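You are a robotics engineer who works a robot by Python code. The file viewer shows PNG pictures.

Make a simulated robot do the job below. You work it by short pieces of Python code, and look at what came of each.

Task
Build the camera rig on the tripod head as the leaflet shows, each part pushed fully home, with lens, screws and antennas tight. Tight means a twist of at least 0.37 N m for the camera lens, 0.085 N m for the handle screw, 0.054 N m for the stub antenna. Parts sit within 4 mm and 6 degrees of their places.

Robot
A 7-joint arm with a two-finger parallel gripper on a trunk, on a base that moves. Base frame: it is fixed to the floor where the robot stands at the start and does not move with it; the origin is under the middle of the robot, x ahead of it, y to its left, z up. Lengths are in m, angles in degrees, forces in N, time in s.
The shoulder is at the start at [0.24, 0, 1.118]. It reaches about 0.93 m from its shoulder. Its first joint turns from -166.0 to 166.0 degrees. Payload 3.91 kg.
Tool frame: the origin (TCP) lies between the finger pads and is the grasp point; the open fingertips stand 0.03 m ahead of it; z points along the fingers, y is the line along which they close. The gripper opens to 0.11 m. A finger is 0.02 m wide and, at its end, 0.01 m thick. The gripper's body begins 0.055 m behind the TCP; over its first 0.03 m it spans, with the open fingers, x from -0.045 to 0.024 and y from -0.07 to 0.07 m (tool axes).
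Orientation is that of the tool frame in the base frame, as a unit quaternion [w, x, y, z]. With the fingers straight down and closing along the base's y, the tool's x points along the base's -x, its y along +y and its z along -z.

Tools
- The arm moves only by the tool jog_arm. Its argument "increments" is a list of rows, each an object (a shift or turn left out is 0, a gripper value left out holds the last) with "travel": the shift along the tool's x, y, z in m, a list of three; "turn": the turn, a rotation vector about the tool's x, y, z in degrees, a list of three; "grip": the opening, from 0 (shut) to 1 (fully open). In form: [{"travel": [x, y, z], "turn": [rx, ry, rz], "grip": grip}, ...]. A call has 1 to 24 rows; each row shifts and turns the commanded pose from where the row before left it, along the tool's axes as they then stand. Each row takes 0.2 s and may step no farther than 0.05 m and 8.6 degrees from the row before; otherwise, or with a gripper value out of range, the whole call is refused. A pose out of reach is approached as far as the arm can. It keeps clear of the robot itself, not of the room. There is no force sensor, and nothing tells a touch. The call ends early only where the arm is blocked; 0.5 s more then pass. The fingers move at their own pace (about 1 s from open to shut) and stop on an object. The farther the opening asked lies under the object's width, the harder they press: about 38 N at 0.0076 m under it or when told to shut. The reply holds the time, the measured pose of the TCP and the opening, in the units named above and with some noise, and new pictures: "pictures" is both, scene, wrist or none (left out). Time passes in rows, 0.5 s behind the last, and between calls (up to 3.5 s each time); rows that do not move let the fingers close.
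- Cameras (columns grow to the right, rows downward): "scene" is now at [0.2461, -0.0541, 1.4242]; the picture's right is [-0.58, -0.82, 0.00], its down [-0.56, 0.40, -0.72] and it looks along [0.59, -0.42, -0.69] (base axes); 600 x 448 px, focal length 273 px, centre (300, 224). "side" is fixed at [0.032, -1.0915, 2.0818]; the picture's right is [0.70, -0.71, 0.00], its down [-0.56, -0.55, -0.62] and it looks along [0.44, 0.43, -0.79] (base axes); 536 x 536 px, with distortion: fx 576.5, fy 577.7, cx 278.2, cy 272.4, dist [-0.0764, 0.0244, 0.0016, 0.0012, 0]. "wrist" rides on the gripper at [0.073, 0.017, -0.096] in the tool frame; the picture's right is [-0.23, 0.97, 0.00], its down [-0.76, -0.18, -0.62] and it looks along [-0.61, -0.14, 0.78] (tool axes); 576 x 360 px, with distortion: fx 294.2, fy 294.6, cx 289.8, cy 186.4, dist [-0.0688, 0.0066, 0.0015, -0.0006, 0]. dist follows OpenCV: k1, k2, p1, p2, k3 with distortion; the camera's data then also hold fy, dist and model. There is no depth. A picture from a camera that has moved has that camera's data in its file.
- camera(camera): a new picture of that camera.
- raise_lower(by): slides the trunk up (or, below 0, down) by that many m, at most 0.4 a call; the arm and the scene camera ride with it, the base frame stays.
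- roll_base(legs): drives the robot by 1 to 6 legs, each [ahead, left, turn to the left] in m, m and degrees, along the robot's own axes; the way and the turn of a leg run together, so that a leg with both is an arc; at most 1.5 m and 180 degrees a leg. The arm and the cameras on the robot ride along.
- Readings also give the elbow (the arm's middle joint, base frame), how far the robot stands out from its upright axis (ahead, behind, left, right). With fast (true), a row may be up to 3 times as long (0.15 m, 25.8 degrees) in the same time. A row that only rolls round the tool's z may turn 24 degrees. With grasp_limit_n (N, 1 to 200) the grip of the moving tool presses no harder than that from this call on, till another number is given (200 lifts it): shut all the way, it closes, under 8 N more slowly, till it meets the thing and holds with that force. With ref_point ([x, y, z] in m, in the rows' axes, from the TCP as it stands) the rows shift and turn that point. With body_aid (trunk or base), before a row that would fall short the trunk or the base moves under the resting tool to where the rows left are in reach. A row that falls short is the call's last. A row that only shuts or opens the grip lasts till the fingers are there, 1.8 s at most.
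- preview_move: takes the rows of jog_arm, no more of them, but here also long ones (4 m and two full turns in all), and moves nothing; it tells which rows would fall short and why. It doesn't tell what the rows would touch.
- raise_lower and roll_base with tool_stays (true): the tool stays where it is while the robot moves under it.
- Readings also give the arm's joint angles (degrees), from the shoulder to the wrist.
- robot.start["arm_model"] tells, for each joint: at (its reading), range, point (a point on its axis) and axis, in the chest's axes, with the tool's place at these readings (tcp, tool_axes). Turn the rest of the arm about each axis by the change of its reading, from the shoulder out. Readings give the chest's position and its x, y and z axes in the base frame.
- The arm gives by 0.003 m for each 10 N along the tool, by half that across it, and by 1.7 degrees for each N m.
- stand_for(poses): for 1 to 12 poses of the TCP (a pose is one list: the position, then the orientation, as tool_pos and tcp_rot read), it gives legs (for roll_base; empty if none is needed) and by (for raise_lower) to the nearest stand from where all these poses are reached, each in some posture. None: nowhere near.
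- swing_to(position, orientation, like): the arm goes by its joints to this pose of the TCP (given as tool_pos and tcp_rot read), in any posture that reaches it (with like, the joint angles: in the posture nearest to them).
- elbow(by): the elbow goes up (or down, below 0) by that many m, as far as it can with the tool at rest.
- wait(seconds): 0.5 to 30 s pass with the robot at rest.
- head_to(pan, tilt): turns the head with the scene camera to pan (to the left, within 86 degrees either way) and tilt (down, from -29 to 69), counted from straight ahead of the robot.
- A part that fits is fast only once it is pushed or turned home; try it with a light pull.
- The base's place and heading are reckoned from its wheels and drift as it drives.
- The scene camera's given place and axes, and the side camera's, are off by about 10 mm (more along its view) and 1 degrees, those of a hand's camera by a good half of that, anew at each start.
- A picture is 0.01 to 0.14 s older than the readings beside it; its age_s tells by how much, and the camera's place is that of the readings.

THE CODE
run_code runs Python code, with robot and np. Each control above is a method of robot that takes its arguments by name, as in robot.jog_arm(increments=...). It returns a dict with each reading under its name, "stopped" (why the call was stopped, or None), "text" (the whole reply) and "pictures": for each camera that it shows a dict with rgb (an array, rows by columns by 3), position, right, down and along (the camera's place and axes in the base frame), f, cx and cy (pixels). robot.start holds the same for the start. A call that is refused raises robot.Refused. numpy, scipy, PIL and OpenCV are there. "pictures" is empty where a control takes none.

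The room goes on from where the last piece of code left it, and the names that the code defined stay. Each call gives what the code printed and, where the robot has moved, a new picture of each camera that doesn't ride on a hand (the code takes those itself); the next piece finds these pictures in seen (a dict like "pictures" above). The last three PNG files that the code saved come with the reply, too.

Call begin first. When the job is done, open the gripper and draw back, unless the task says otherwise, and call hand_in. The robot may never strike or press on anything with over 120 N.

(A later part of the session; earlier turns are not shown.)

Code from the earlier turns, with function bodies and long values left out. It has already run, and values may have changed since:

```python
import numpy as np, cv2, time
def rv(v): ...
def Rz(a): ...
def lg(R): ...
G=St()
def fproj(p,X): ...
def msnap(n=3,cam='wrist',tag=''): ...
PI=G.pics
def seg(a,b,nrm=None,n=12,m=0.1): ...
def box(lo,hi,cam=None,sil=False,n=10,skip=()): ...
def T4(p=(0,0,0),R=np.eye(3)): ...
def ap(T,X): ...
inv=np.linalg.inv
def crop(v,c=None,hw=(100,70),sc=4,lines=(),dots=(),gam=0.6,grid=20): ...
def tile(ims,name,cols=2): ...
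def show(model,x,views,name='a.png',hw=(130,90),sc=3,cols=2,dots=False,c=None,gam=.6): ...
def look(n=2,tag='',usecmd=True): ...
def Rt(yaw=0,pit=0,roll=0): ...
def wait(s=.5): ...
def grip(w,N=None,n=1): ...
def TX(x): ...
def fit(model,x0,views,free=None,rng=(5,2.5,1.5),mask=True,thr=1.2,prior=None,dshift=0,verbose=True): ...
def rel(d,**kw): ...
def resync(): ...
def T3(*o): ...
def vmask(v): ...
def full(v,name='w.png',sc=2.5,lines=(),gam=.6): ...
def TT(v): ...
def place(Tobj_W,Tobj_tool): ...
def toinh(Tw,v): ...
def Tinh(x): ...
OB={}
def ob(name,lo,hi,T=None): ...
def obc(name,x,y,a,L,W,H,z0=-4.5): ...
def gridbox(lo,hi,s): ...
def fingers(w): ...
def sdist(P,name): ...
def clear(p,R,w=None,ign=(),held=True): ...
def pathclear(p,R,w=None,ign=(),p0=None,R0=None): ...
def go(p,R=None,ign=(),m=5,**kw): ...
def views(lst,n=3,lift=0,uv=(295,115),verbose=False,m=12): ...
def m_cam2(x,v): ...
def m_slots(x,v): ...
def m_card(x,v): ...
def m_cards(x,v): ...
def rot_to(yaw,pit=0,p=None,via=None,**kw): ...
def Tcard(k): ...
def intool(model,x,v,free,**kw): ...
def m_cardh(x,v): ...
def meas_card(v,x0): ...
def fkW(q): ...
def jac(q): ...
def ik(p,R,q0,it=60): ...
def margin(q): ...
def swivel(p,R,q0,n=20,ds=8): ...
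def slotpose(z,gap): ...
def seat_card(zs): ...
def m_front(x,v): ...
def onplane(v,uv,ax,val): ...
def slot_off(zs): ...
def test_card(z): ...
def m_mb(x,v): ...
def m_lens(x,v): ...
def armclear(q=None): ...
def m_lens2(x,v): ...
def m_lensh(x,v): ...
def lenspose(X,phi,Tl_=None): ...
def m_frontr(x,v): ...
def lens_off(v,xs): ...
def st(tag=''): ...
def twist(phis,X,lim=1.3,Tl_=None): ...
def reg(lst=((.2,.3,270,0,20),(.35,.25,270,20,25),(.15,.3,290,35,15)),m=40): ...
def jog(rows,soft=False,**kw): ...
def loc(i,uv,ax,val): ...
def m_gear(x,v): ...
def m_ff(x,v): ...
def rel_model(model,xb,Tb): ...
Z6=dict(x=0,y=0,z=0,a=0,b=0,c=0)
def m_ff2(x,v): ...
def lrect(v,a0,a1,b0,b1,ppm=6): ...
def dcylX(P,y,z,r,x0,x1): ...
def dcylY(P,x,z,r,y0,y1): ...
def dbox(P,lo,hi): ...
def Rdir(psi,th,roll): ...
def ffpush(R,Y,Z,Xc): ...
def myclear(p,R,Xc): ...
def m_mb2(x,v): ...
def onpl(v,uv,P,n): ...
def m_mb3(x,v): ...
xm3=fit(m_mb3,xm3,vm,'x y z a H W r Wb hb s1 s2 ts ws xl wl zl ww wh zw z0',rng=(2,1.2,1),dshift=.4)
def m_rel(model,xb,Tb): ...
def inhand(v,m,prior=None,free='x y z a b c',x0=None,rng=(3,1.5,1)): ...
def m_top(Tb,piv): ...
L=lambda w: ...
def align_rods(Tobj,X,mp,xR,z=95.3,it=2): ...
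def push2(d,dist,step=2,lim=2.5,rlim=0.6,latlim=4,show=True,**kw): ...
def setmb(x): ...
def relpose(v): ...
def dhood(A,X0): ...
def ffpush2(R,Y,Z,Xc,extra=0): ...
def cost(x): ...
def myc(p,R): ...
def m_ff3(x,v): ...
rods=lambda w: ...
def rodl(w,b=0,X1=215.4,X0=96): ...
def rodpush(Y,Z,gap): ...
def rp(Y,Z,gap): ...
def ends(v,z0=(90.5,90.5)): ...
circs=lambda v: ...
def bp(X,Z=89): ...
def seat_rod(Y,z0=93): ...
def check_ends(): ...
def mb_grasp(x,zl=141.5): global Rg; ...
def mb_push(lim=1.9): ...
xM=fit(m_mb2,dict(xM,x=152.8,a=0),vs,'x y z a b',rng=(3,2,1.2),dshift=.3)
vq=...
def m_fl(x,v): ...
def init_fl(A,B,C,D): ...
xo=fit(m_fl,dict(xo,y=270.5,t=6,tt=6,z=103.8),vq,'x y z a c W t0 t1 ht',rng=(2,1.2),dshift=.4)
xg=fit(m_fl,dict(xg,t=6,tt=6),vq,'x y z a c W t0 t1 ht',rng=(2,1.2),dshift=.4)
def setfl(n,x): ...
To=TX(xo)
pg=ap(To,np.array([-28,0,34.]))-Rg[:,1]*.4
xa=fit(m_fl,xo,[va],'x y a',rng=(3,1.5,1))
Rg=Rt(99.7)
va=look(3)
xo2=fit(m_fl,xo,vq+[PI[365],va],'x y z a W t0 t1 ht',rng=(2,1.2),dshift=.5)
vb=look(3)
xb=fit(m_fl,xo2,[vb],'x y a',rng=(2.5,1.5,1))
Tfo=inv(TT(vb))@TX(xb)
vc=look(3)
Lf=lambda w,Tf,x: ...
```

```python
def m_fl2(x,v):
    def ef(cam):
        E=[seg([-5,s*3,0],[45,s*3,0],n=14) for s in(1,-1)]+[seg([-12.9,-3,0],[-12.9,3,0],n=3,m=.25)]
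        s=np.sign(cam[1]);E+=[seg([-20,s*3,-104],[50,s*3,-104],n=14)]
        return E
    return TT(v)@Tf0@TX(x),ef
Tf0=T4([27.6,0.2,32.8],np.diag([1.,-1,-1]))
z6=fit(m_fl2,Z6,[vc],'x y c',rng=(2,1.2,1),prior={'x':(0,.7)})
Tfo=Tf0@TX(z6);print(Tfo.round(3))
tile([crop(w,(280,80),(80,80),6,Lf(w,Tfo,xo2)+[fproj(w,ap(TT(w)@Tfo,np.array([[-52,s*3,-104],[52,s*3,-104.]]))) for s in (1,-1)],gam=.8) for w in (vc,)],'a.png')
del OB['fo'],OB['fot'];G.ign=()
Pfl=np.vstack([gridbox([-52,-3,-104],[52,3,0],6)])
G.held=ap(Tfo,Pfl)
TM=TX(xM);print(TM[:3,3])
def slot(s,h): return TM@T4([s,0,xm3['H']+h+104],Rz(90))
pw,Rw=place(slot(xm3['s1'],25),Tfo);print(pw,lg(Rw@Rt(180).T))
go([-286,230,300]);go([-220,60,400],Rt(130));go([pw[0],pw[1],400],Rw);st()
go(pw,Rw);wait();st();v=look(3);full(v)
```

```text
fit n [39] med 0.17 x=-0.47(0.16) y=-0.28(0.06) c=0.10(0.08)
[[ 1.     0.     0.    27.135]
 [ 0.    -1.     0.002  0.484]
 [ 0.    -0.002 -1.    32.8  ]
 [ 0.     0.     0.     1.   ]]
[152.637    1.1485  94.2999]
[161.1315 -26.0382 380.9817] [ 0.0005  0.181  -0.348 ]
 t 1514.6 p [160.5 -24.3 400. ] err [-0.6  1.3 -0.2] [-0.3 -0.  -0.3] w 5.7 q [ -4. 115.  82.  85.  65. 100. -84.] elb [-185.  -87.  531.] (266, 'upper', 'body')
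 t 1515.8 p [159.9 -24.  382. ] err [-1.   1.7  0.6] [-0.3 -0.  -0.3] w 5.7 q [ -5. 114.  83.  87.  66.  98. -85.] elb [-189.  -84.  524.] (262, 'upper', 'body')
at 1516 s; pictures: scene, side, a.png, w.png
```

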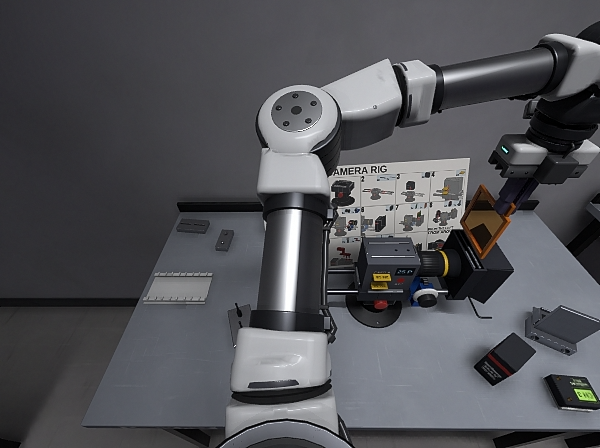

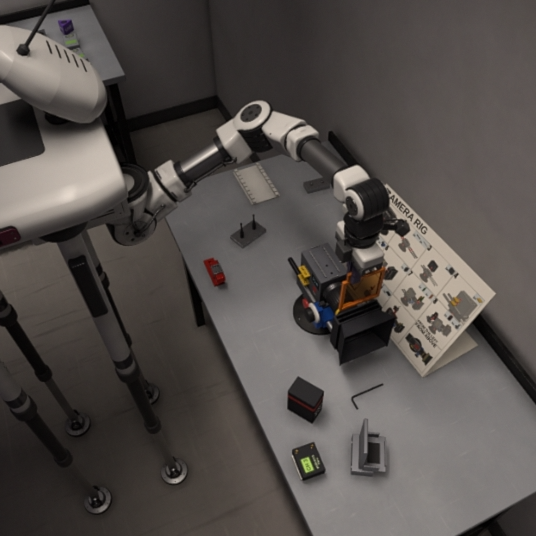

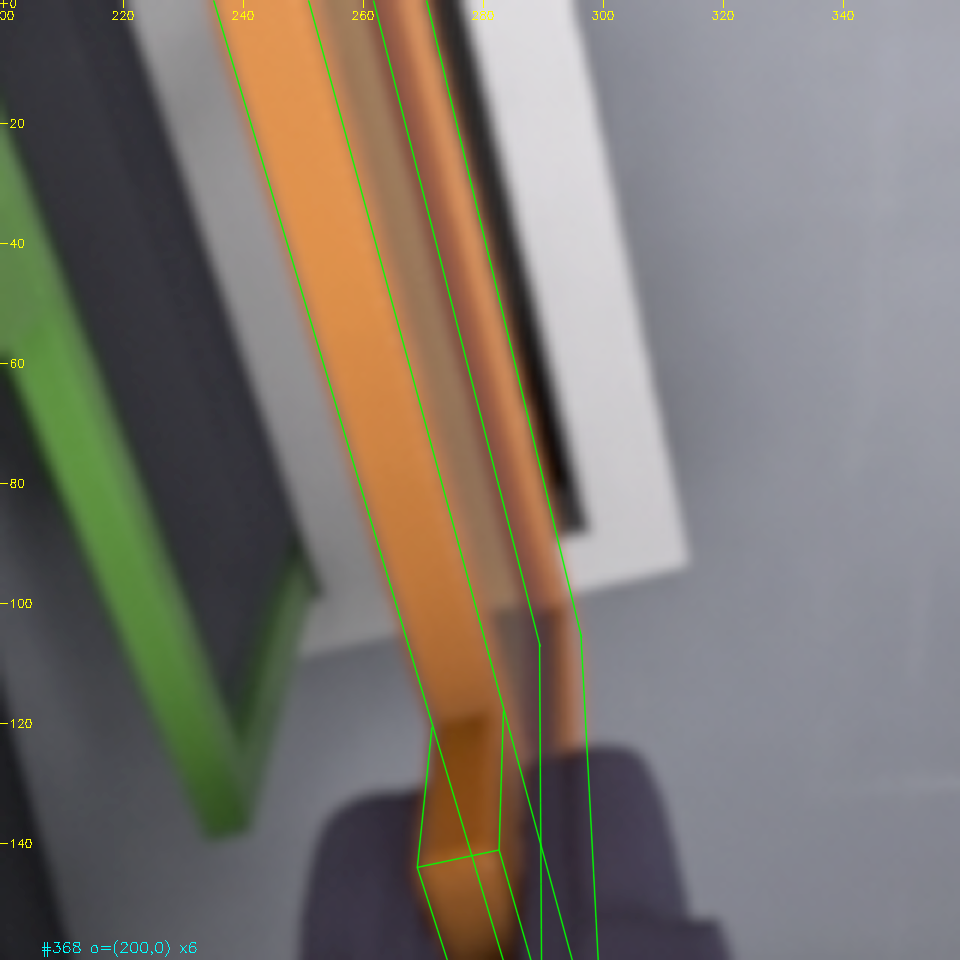

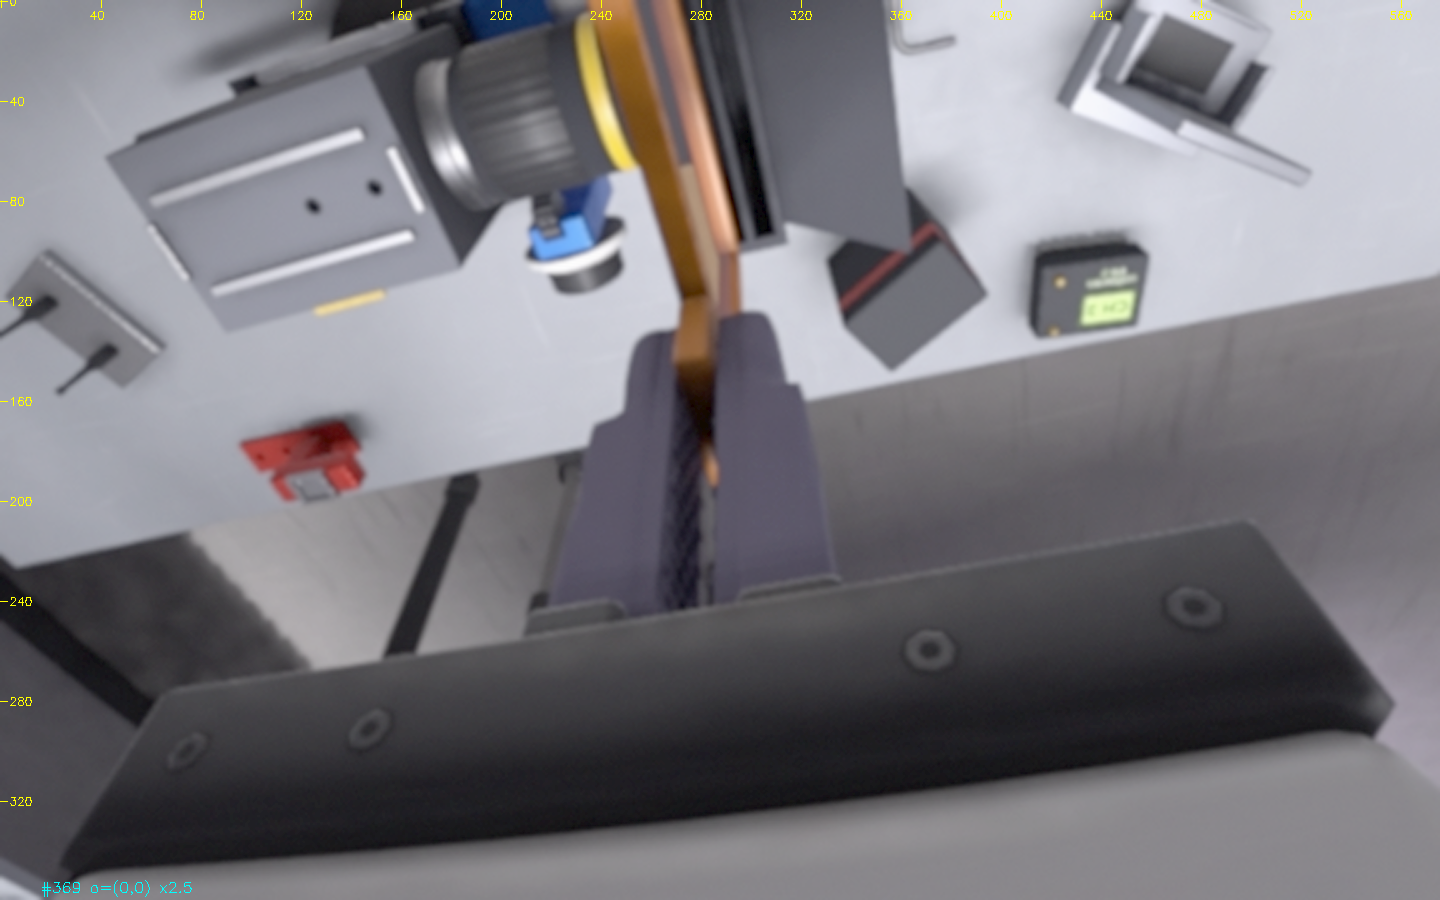

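```python
ws=[]
for d in ([-16,0,-10],[22,30,15],[-20,45,-10]):
    go(pw+d,Rw);wait();ws.append(look(3))
def m_top2(x,v):
    T,ef0=m_mb(x,v)
    Tf=TT(v)@Tcur
    def ef(cam):
        W=x['W']/2;H=x['H'];t=x['t'];E=[seg([0,s*W,H],[t,s*W,H],n=6) for s in(1,-1)]+[seg([0,-W,H],[0,W,H],n=14)]
        for c in(x['s1'],x['s2']):
            for s in(1,-1): E+=[seg([c+s*x['ts']/2,-x['ws']/2,H],[c+s*x['ts']/2,x['ws']/2,H],n=12),seg([c-x['ts']/2,s*x['ws']/2,H],[c+x['ts']/2,s*x['ws']/2,H],n=3,m=.3)]
        return E
    return T,ef
Tcur=Tfo
def maskfl(v,Tf):
    m=vmask(v).copy()
    for lo,hi in (([-52,-3,-104],[52,3,0]),):
        P=ap(TT(v)@Tf,gridbox(lo,hi,8));ok=((P-v['position'])@v['along'])>0.55*np.linalg.norm(P-v['position'],axis=1)
        mm=np.zeros_like(m);cv2.fillConvexPoly(mm,cv2.convexHull(fproj(v,P[ok]).astype(np.int32)),255);m[cv2.dilate(mm,np.ones((7,7),np.uint8))>0]=0
    v['mask']=m
for w in ws: maskfl(w,Tfo)
xM4=fit(m_top2,xM,ws,'x y z a',rng=(2.5,1.5,1),dshift=.4,prior={'z':(94.4,.5)})
show(m_top2,xM4,ws,hw=(80,90),sc=4,cols=3,gam=.5,dots=True)
tile([crop(w,(285,105),(30,30),15,gam=.8) for w in (ws[0],ws[2])],'b.png')
```

```text
fit n [57, 0, 81] med 0.17 x=153.06(0.29) y=-0.12(0.35) z=94.44(0.40) a=-0.31(0.13)
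 shifts [[0.0, -0.1, -0.1], [-0.0, 0.0, 0.0], [-0.0, 0.1, 0.0]]
at 1520 s; pictures: scene, side, a.png, b.png
```

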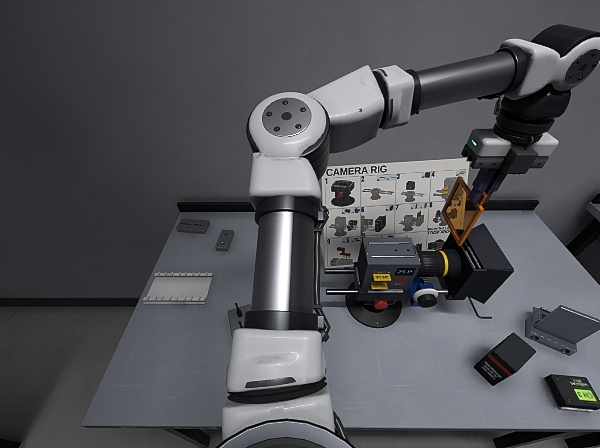

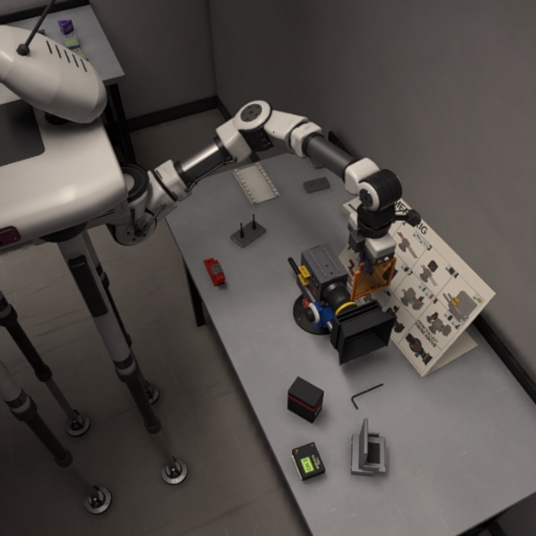

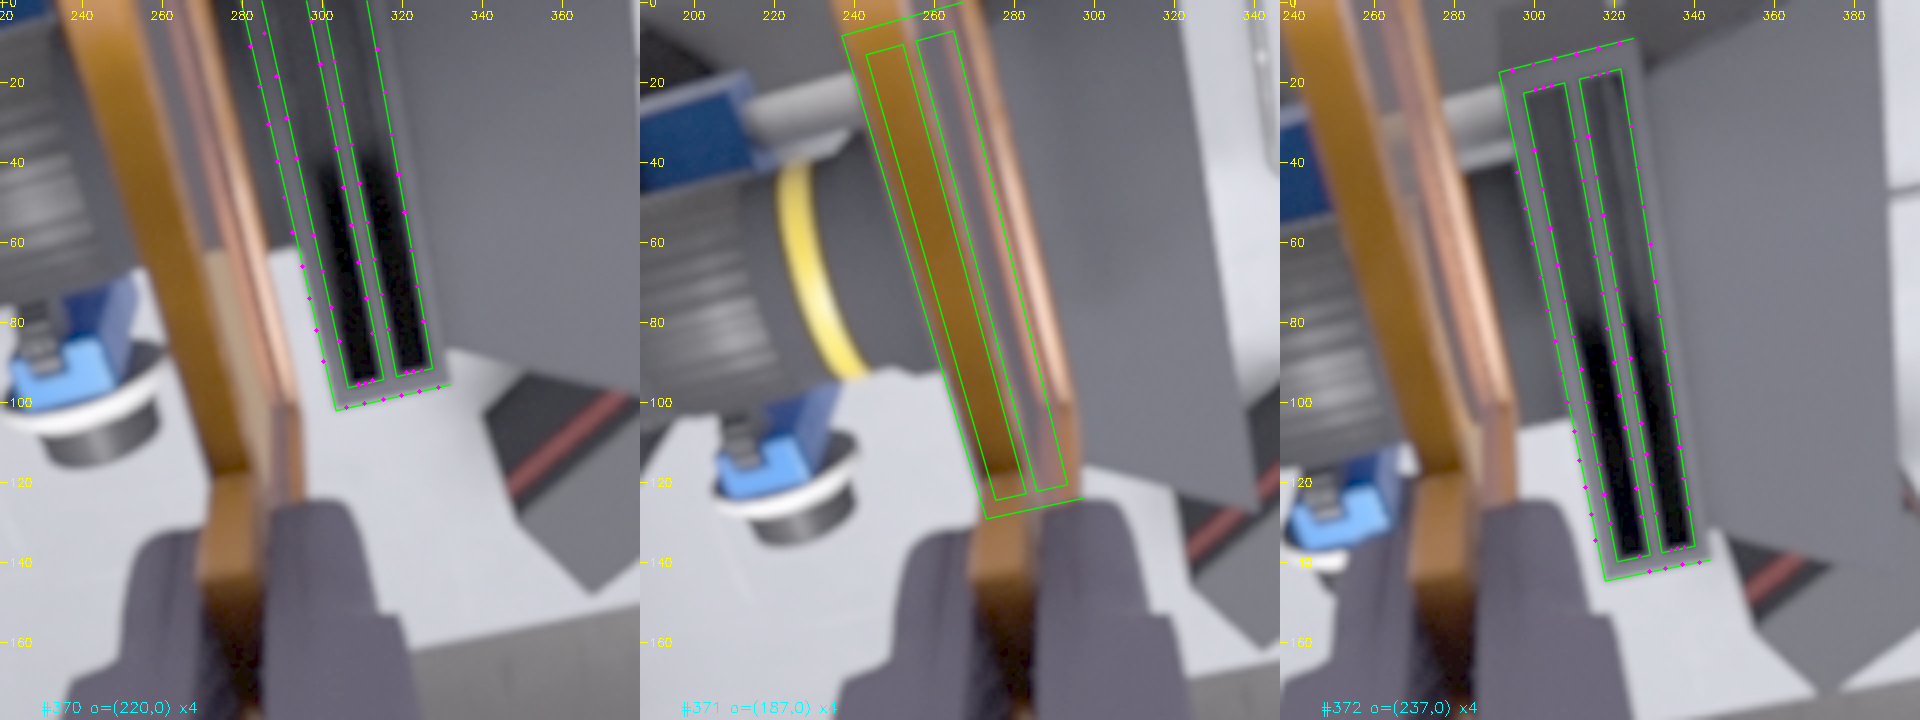

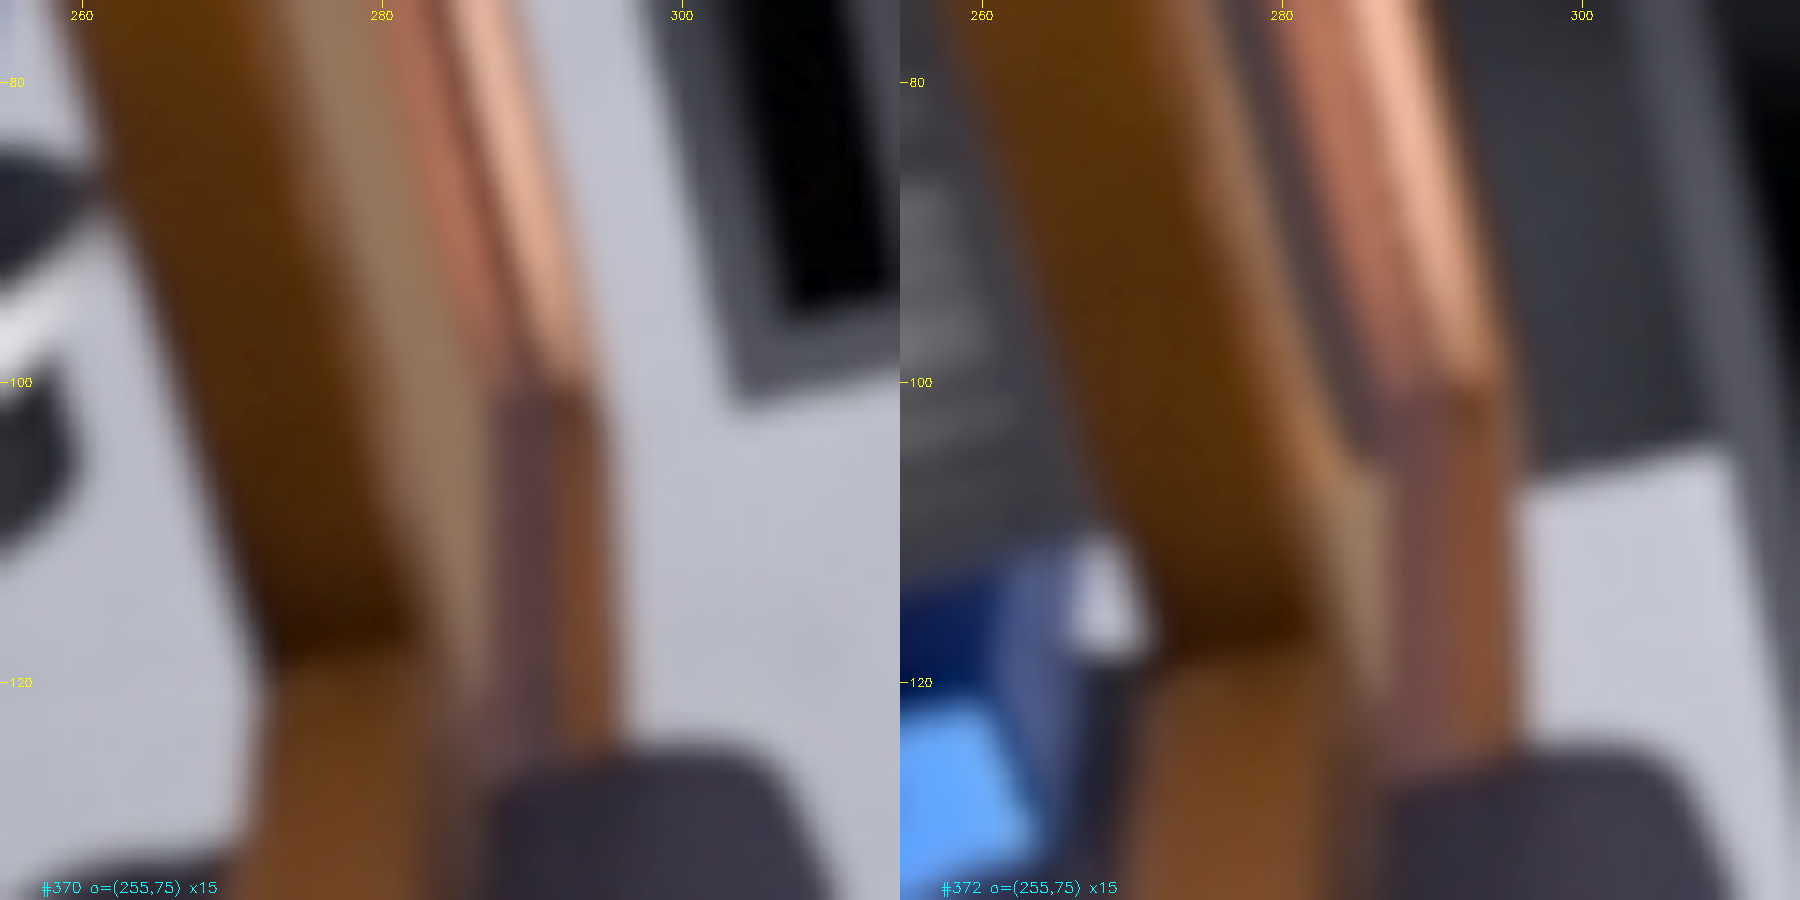

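```python
import inspect
st()
print(xM4, xm3)
print(np.round(Tfo,3))
print(G.p, np.round(G.R,3))
```

```text
t 1519.6 p [140.   17.  370.7] err [-1.  -1.7 -0.2] [0.1 0.1 0.3] w 5.7 q [ -7. 113.  84.  83.  68.  98. -79.] elb [-202.  -80.  515.] (259, 'fore', 'body')
{'x': 153.05639556877048, 'y': -0.1175353678065963, 'z': 94.4395586336048, 'a': -0.30857800456955076, 'H': 124.9222764962358, 'W': 114.99517038635001, 't': 26, 'z0': 14.74412766465781, 'xb': 0, 'r': 7.688905313454968, 'Wb': 88.93446697863428, 'hb': 12.110071667752544, 's1': 7.7754133288748335, 's2': 18.701714123061816, 'ts': 8.07011820495691, 'ws': 105.74073428856205, 'xl': 68.61923844485442, 'wl': 131.63484044530765, 'zl': 138.46896253841484, 'zb': 14.84720557046492, 'b': 0.2852628251732054, 'c': 0, 'ww': 41.51989491416794, 'wh': 39.8961375708023, 'zw': 73.51234859152777} {'x': -343.98806667557733, 'y': 118.35307815070689, 'z': 8.6, 'a': 158.42281449660663, 'H': 124.9222764962358, 'W': 114.99517038635001, 't': 26, 'z0': 14.74412766465781, 'xb': 0, 'r': 7.688905313454968, 'Wb': 88.93446697863428, 'hb': 12.110071667752544, 's1': 7.7754133288748335, 's2': 18.701714123061816, 'ts': 8.07011820495691, 'ws': 105.74073428856205, 'xl': 68.61923844485442, 'wl': 131.63484044530765, 'zl': 138.46896253841484, 'zb': 17.464699647843837, 'b': 0, 'c': 0, 'ww': 41.51989491416794, 'wh': 39.8961375708023, 'zw': 73.51234859152777}
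[[ 1.     0.     0.    27.135]
 [ 0.    -1.     0.002  0.484]
 [ 0.    -0.002 -1.    32.8  ]
 [ 0.     0.     0.     1.   ]]
[141.1315  18.9618 370.9817] [[ 0.006  1.    -0.003]
 [ 1.    -0.006  0.   ]
 [-0.    -0.003 -1.   ]]
at 1520 s; pictures: none, as the robot has not moved
```

```python
TM=TX(xM4)
p,R=place(slot(xm3['s1'],15),Tfo);print(p,rv(R@G.R.T) if 'rv' in globals() else '')
go(p,R,ign='held:mbs held:mbh');wait(1);st()
v=look(3);Tcur=Tfo
def ov(v,Tf,xm):
    L=[]
    T,ef=m_top2(xm,v);cam=ap(inv(T),v['position'])
    L+=[fproj(v,ap(T,e['line'])) for e in ef(cam)]
    Tw=TT(v)@Tf
    L+=[fproj(v,ap(Tw,np.linspace(a,b,20))) for a,b in (([-52,3,-104],[52,3,-104]),([-52,-3,-104],[52,-3,-104]),([-52,3,-104],[-52,3,-30]),([-52,-3,-104],[-52,-3,-30]),([52,3,-104],[52,3,-30]),([52,-3,-104],[52,-3,-30]))]
    return L
full(v,'w.png',3,ov(v,Tfo,xM4));full(v,'w2.png',3)
```

```text
[161.5199 -27.298  371.1215] [[[ 1.     -0.     -0.    ]
  [-0.      0.9998 -0.0175]
  [ 0.      0.0175  0.9998]]

 [[ 0.9998  0.      0.0175]
  [ 0.      1.     -0.    ]
  [-0.0175  0.      0.9998]]

 [[ 0.9998 -0.0175 -0.    ]
  [ 0.0175  0.9998  0.    ]
  [-0.     -0.      1.    ]]]
 t 1521.3 p [160.2 -25.9 370.4] err [-1.3  1.4 -0.8] [0.1 0.1 0.2] w 5.7 q [ -5. 114.  84.  88.  66.  97. -86.] elb [-191.  -83.  522.] (261, 'upper', 'body')
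at 1521 s; pictures: scene, side, w.png, w2.png
```

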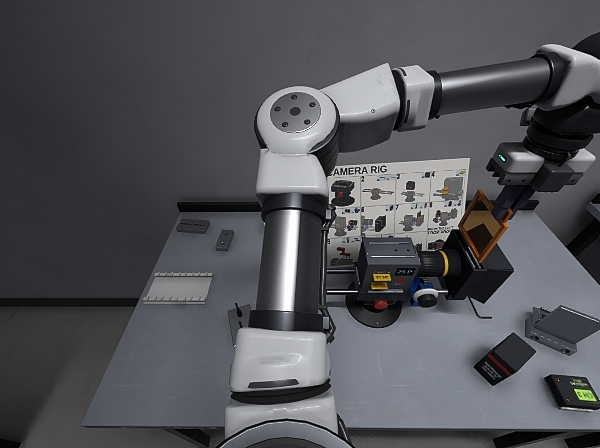

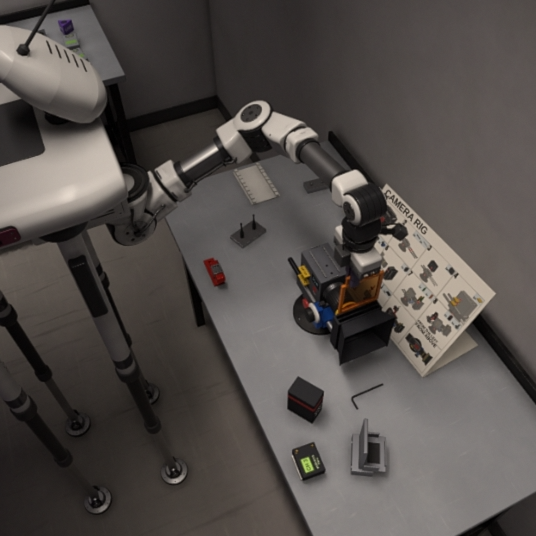

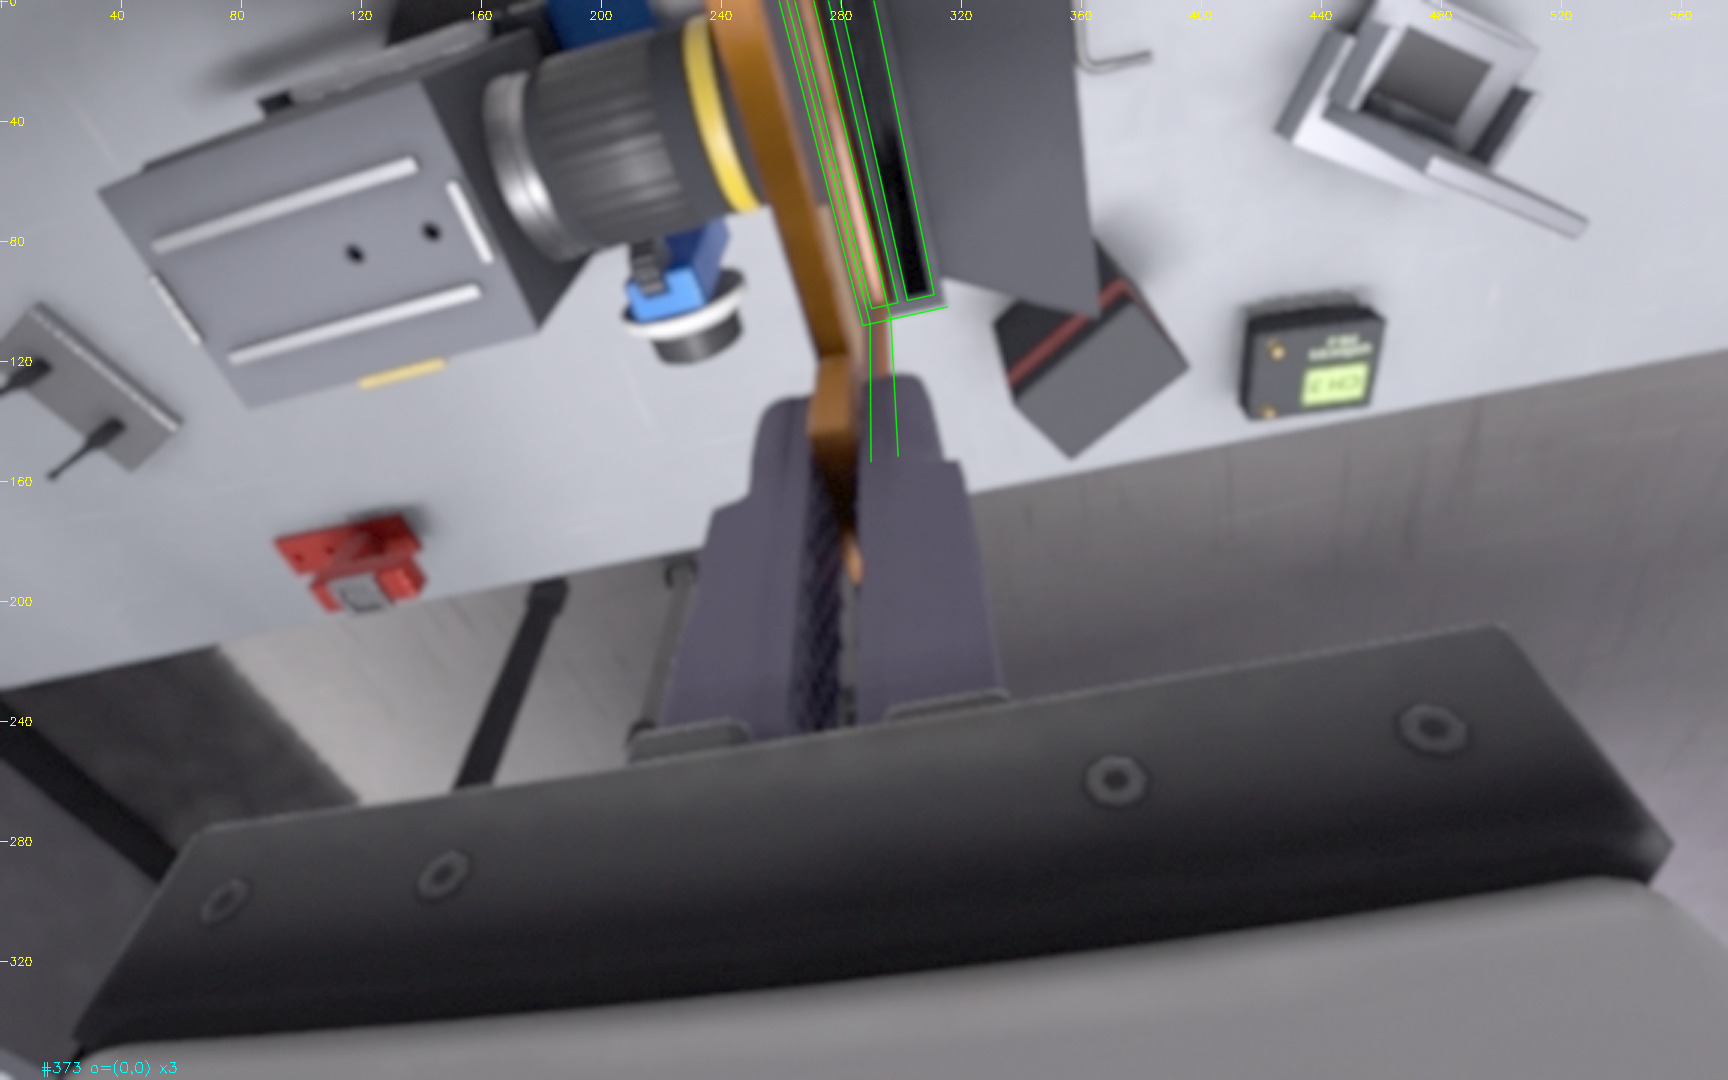

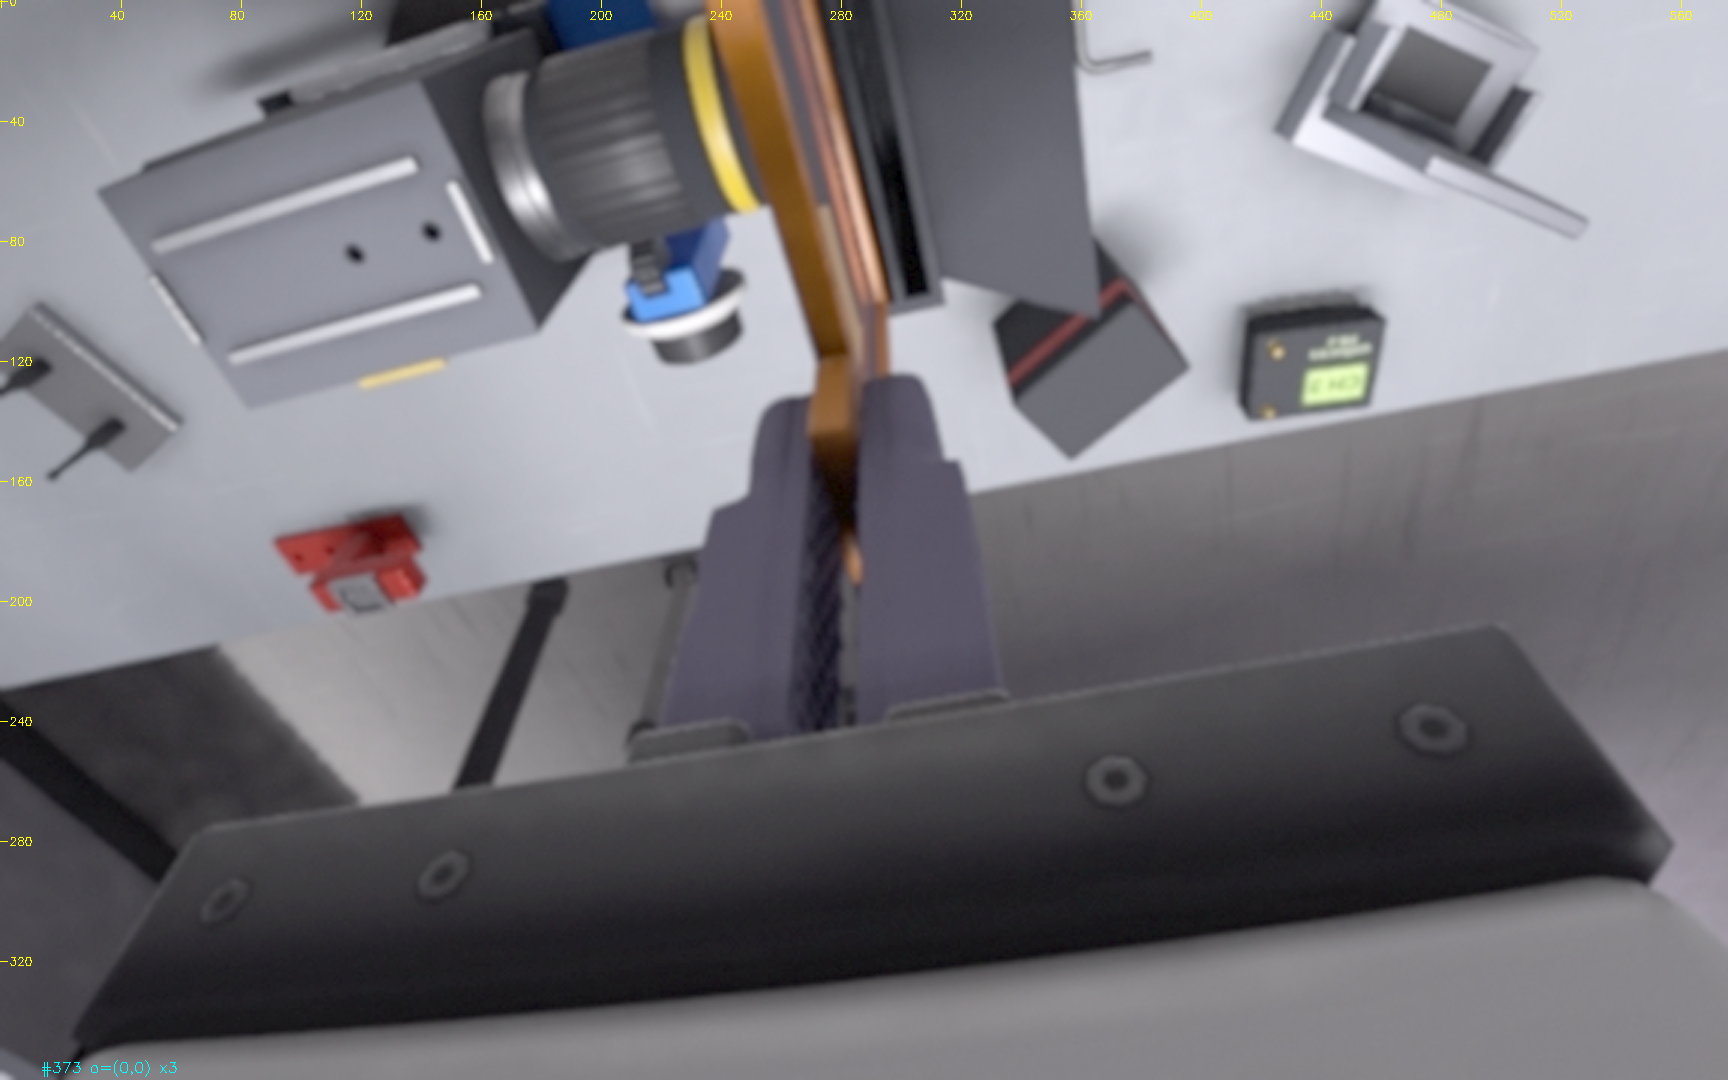

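```python
p,R=place(slot(xm3['s1'],4),Tfo)
go(p,R,ign='held:mbs held:mbh',step=4);wait(1);st()
v=look(4);maskfl(v,Tfo)
x=fit(m_top2,xM4,[v],'x y a',rng=(2.5,1.5,1.2))
tile([crop(v,(290,65),(50,65),8,ov(v,Tfo,x)),crop(v,(290,65),(50,65),8)],'w.png')
```

```text
 t 1523.2 p [161.1 -25.9 359.9] err [-0.3  1.2 -0.1] [0.1 0.1 0.2] w 5.7 q [ -5. 113.  84.  89.  67.  96. -86.] elb [-193.  -81.  518.] (257, 'fore', 'body')
fit n [24] med 0.08 x=153.32(0.13) y=0.76(0.23) a=-0.53(0.36)
at 1523 s; pictures: scene, side, w.png
```

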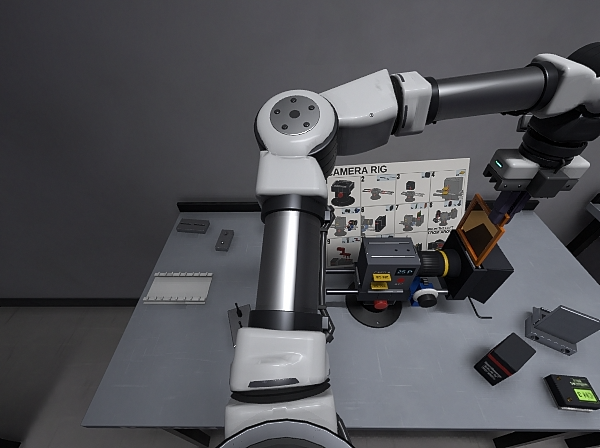

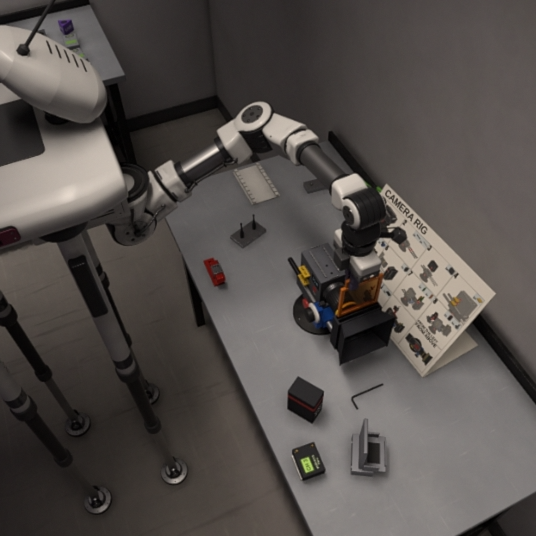

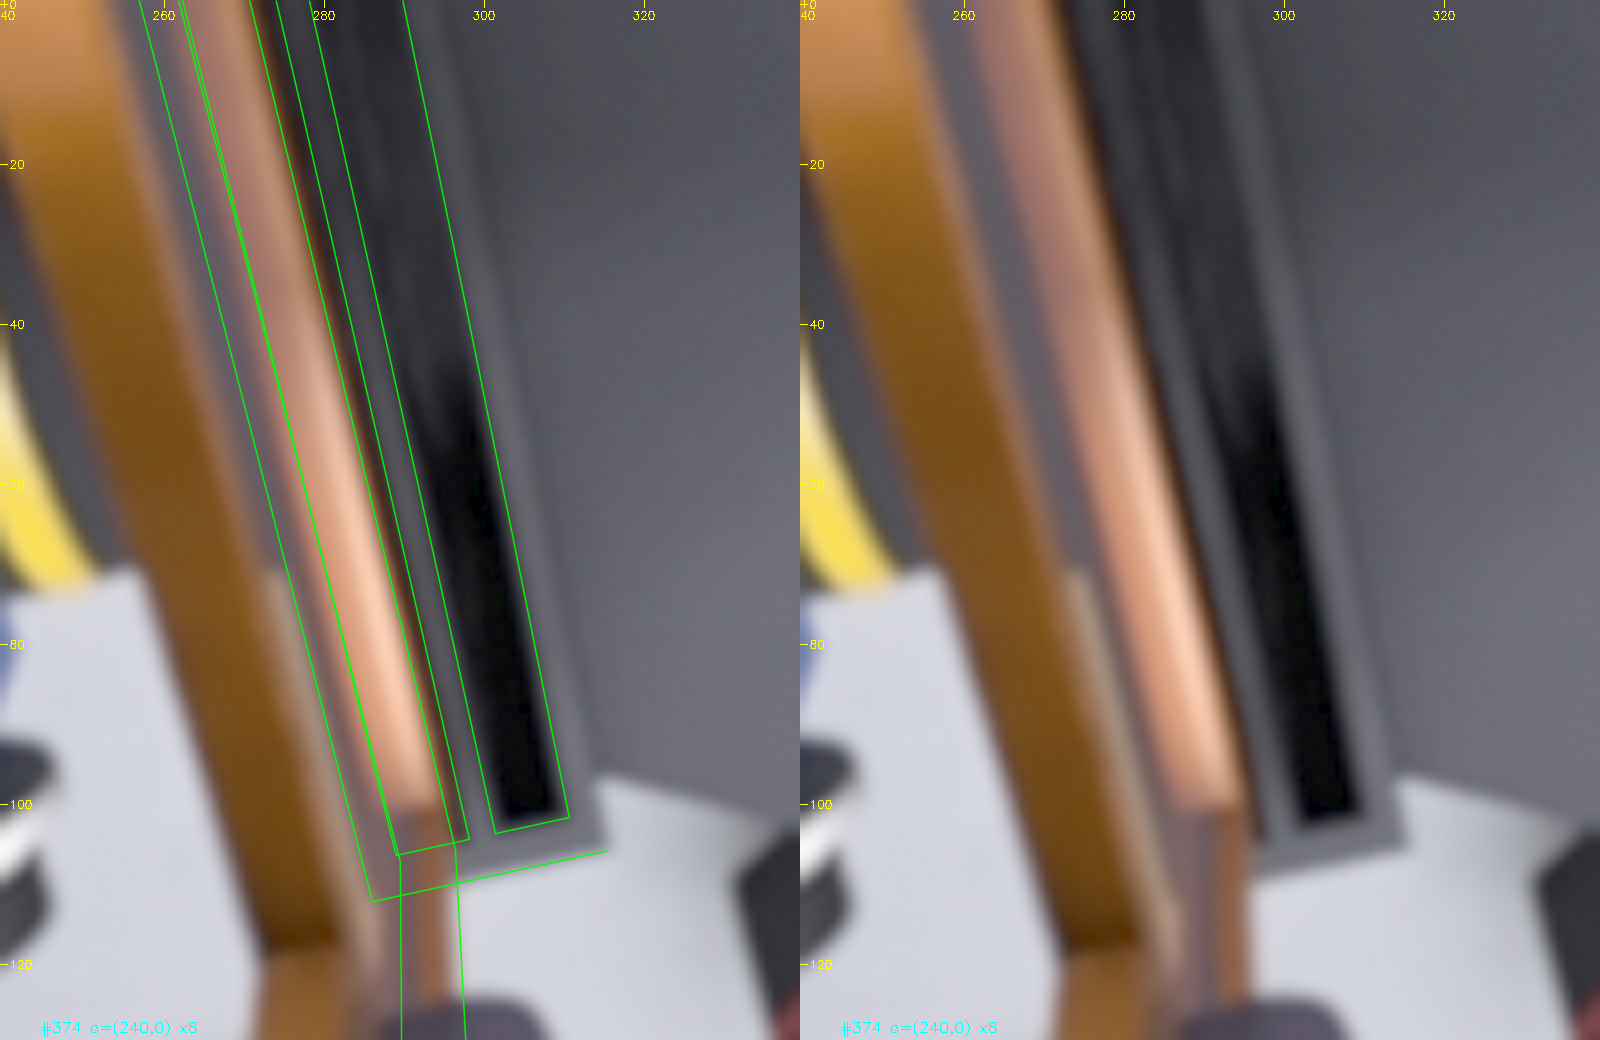

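```python
Tw=TT(v)@Tfo
for b in (0,4,5,6,7,8): print(b,fproj(v,ap(Tw,np.array([[-52+b,3,-104+b],[-52+b,-3,-104+b]]))).round(1).tolist())
s_=msnap(6,'scene');s2_=msnap(6,'side')
tile([crop(s_,(480,240),(50,55),9),crop(s2_,(362,300),(50,55),9)],'w.png')
print(xo if 'xo' in globals() else '', xg)
```

```text
0 [[289.5, 107.3], [296.4, 105.7]]
4 [[288.4, 104.8], [295.5, 103.2]]
5 [[288.1, 104.2], [295.2, 102.5]]
6 [[287.9, 103.5], [295.0, 101.9]]
7 [[287.6, 102.9], [294.7, 101.2]]
8 [[287.3, 102.2], [294.5, 100.6]]
{'x': -258.5869553706, 'y': 270.56905250533526, 'z': 104.64964553673784, 'a': 9.99197518426639, 'b': 0, 'c': -0.04075198892175416, 'W': 103.11828470375613, 't': 6, 'tt': 6, 't0': -42.47886735145472, 't1': -12.928436942674145, 'ht': 23.112967976795424} {'x': -266.6759212637825, 'y': 314.12006395557165, 'z': 103.5769321609992, 'a': 9.839949835769453, 'b': 0, 'c': 0.022000383876864694, 'W': 103.90017069315232, 't': 6, 'tt': 6, 't0': 13.406626271368278, 't1': 42.562515664059426, 'ht': 23.685128936167235}
at 1523 s; pictures: w.png
```

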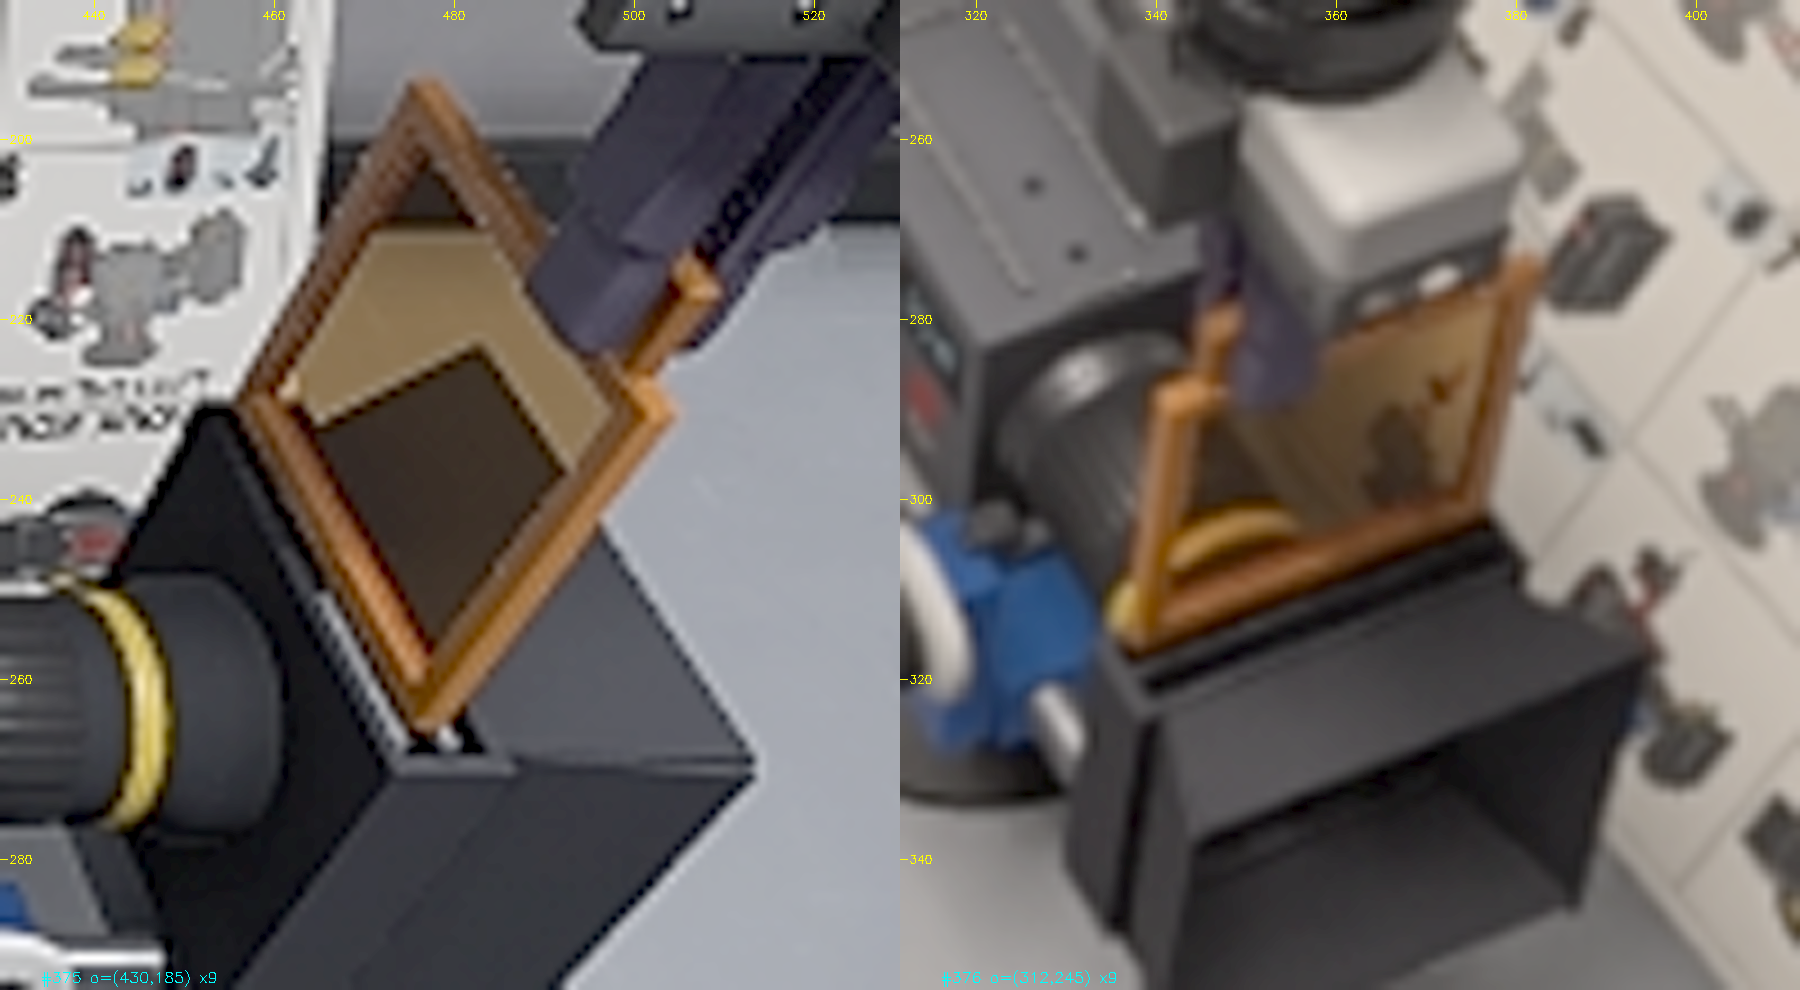

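```python
IGF='held:mbs held:mbh'
rel([0.2,0.5,0],ign=IGF)
ok=push2([0,0,-1],10,step=1,lim=1.8,ign=IGF);print(ok)
v=look(3);s_=msnap(4,'scene')
tile([crop(v,(290,65),(50,55),9),crop(s_,(480,240),(50,55),9)],'w.png')
```

```text
s 1.0 at [160.6 -27.6 359.3] lag 0.2 lat [-1.  -0.8  0. ] drot [-0.   0.1  0. ] w 5.7
s 2.0 at [160.3 -26.1 358.2] lag 0.1 lat [-1.3  0.7  0. ] drot [-0.  0. -0.] w 5.7
s 3.0 at [160.8 -26.9 356.8] lag -0.4 lat [-0.9 -0.1  0. ] drot [-0.   0.1 -0. ] w 5.7
s 4.0 at [160.7 -26.9 356.8] lag 0.6 lat [-1.  -0.1  0. ] drot [-0.   0.1 -0. ] w 5.7
s 5.0 at [159.9 -26.8 355.1] lag -0.0 lat [-1.7  0.   0. ] drot [0. 0. 0.] w 5.7
s 6.0 at [160.9 -26.4 354.4] lag 0.3 lat [-0.7  0.4  0. ] drot [-0.1  0.1  0.1] w 5.7
s 7.0 at [160.4 -25.9 352.4] lag -0.7 lat [-1.3  0.9  0. ] drot [-0.1  0.1  0.1] w 5.7
s 8.0 at [160.4 -25.9 352.4] lag 0.3 lat [-1.3  0.9  0. ] drot [-0.1  0.1  0.1] w 5.7
s 9.0 at [160.5 -26.3 351.5] lag 0.4 lat [-1.2  0.5  0. ] drot [-0.   0.1  0. ] w 5.7
s 10.0 at [159.9 -26.3 350.1] lag 0.0 lat [-1.8  0.5  0. ] drot [ 0.   0.1 -0. ] w 5.7
True
at 1528 s; pictures: scene, side, w.png
```

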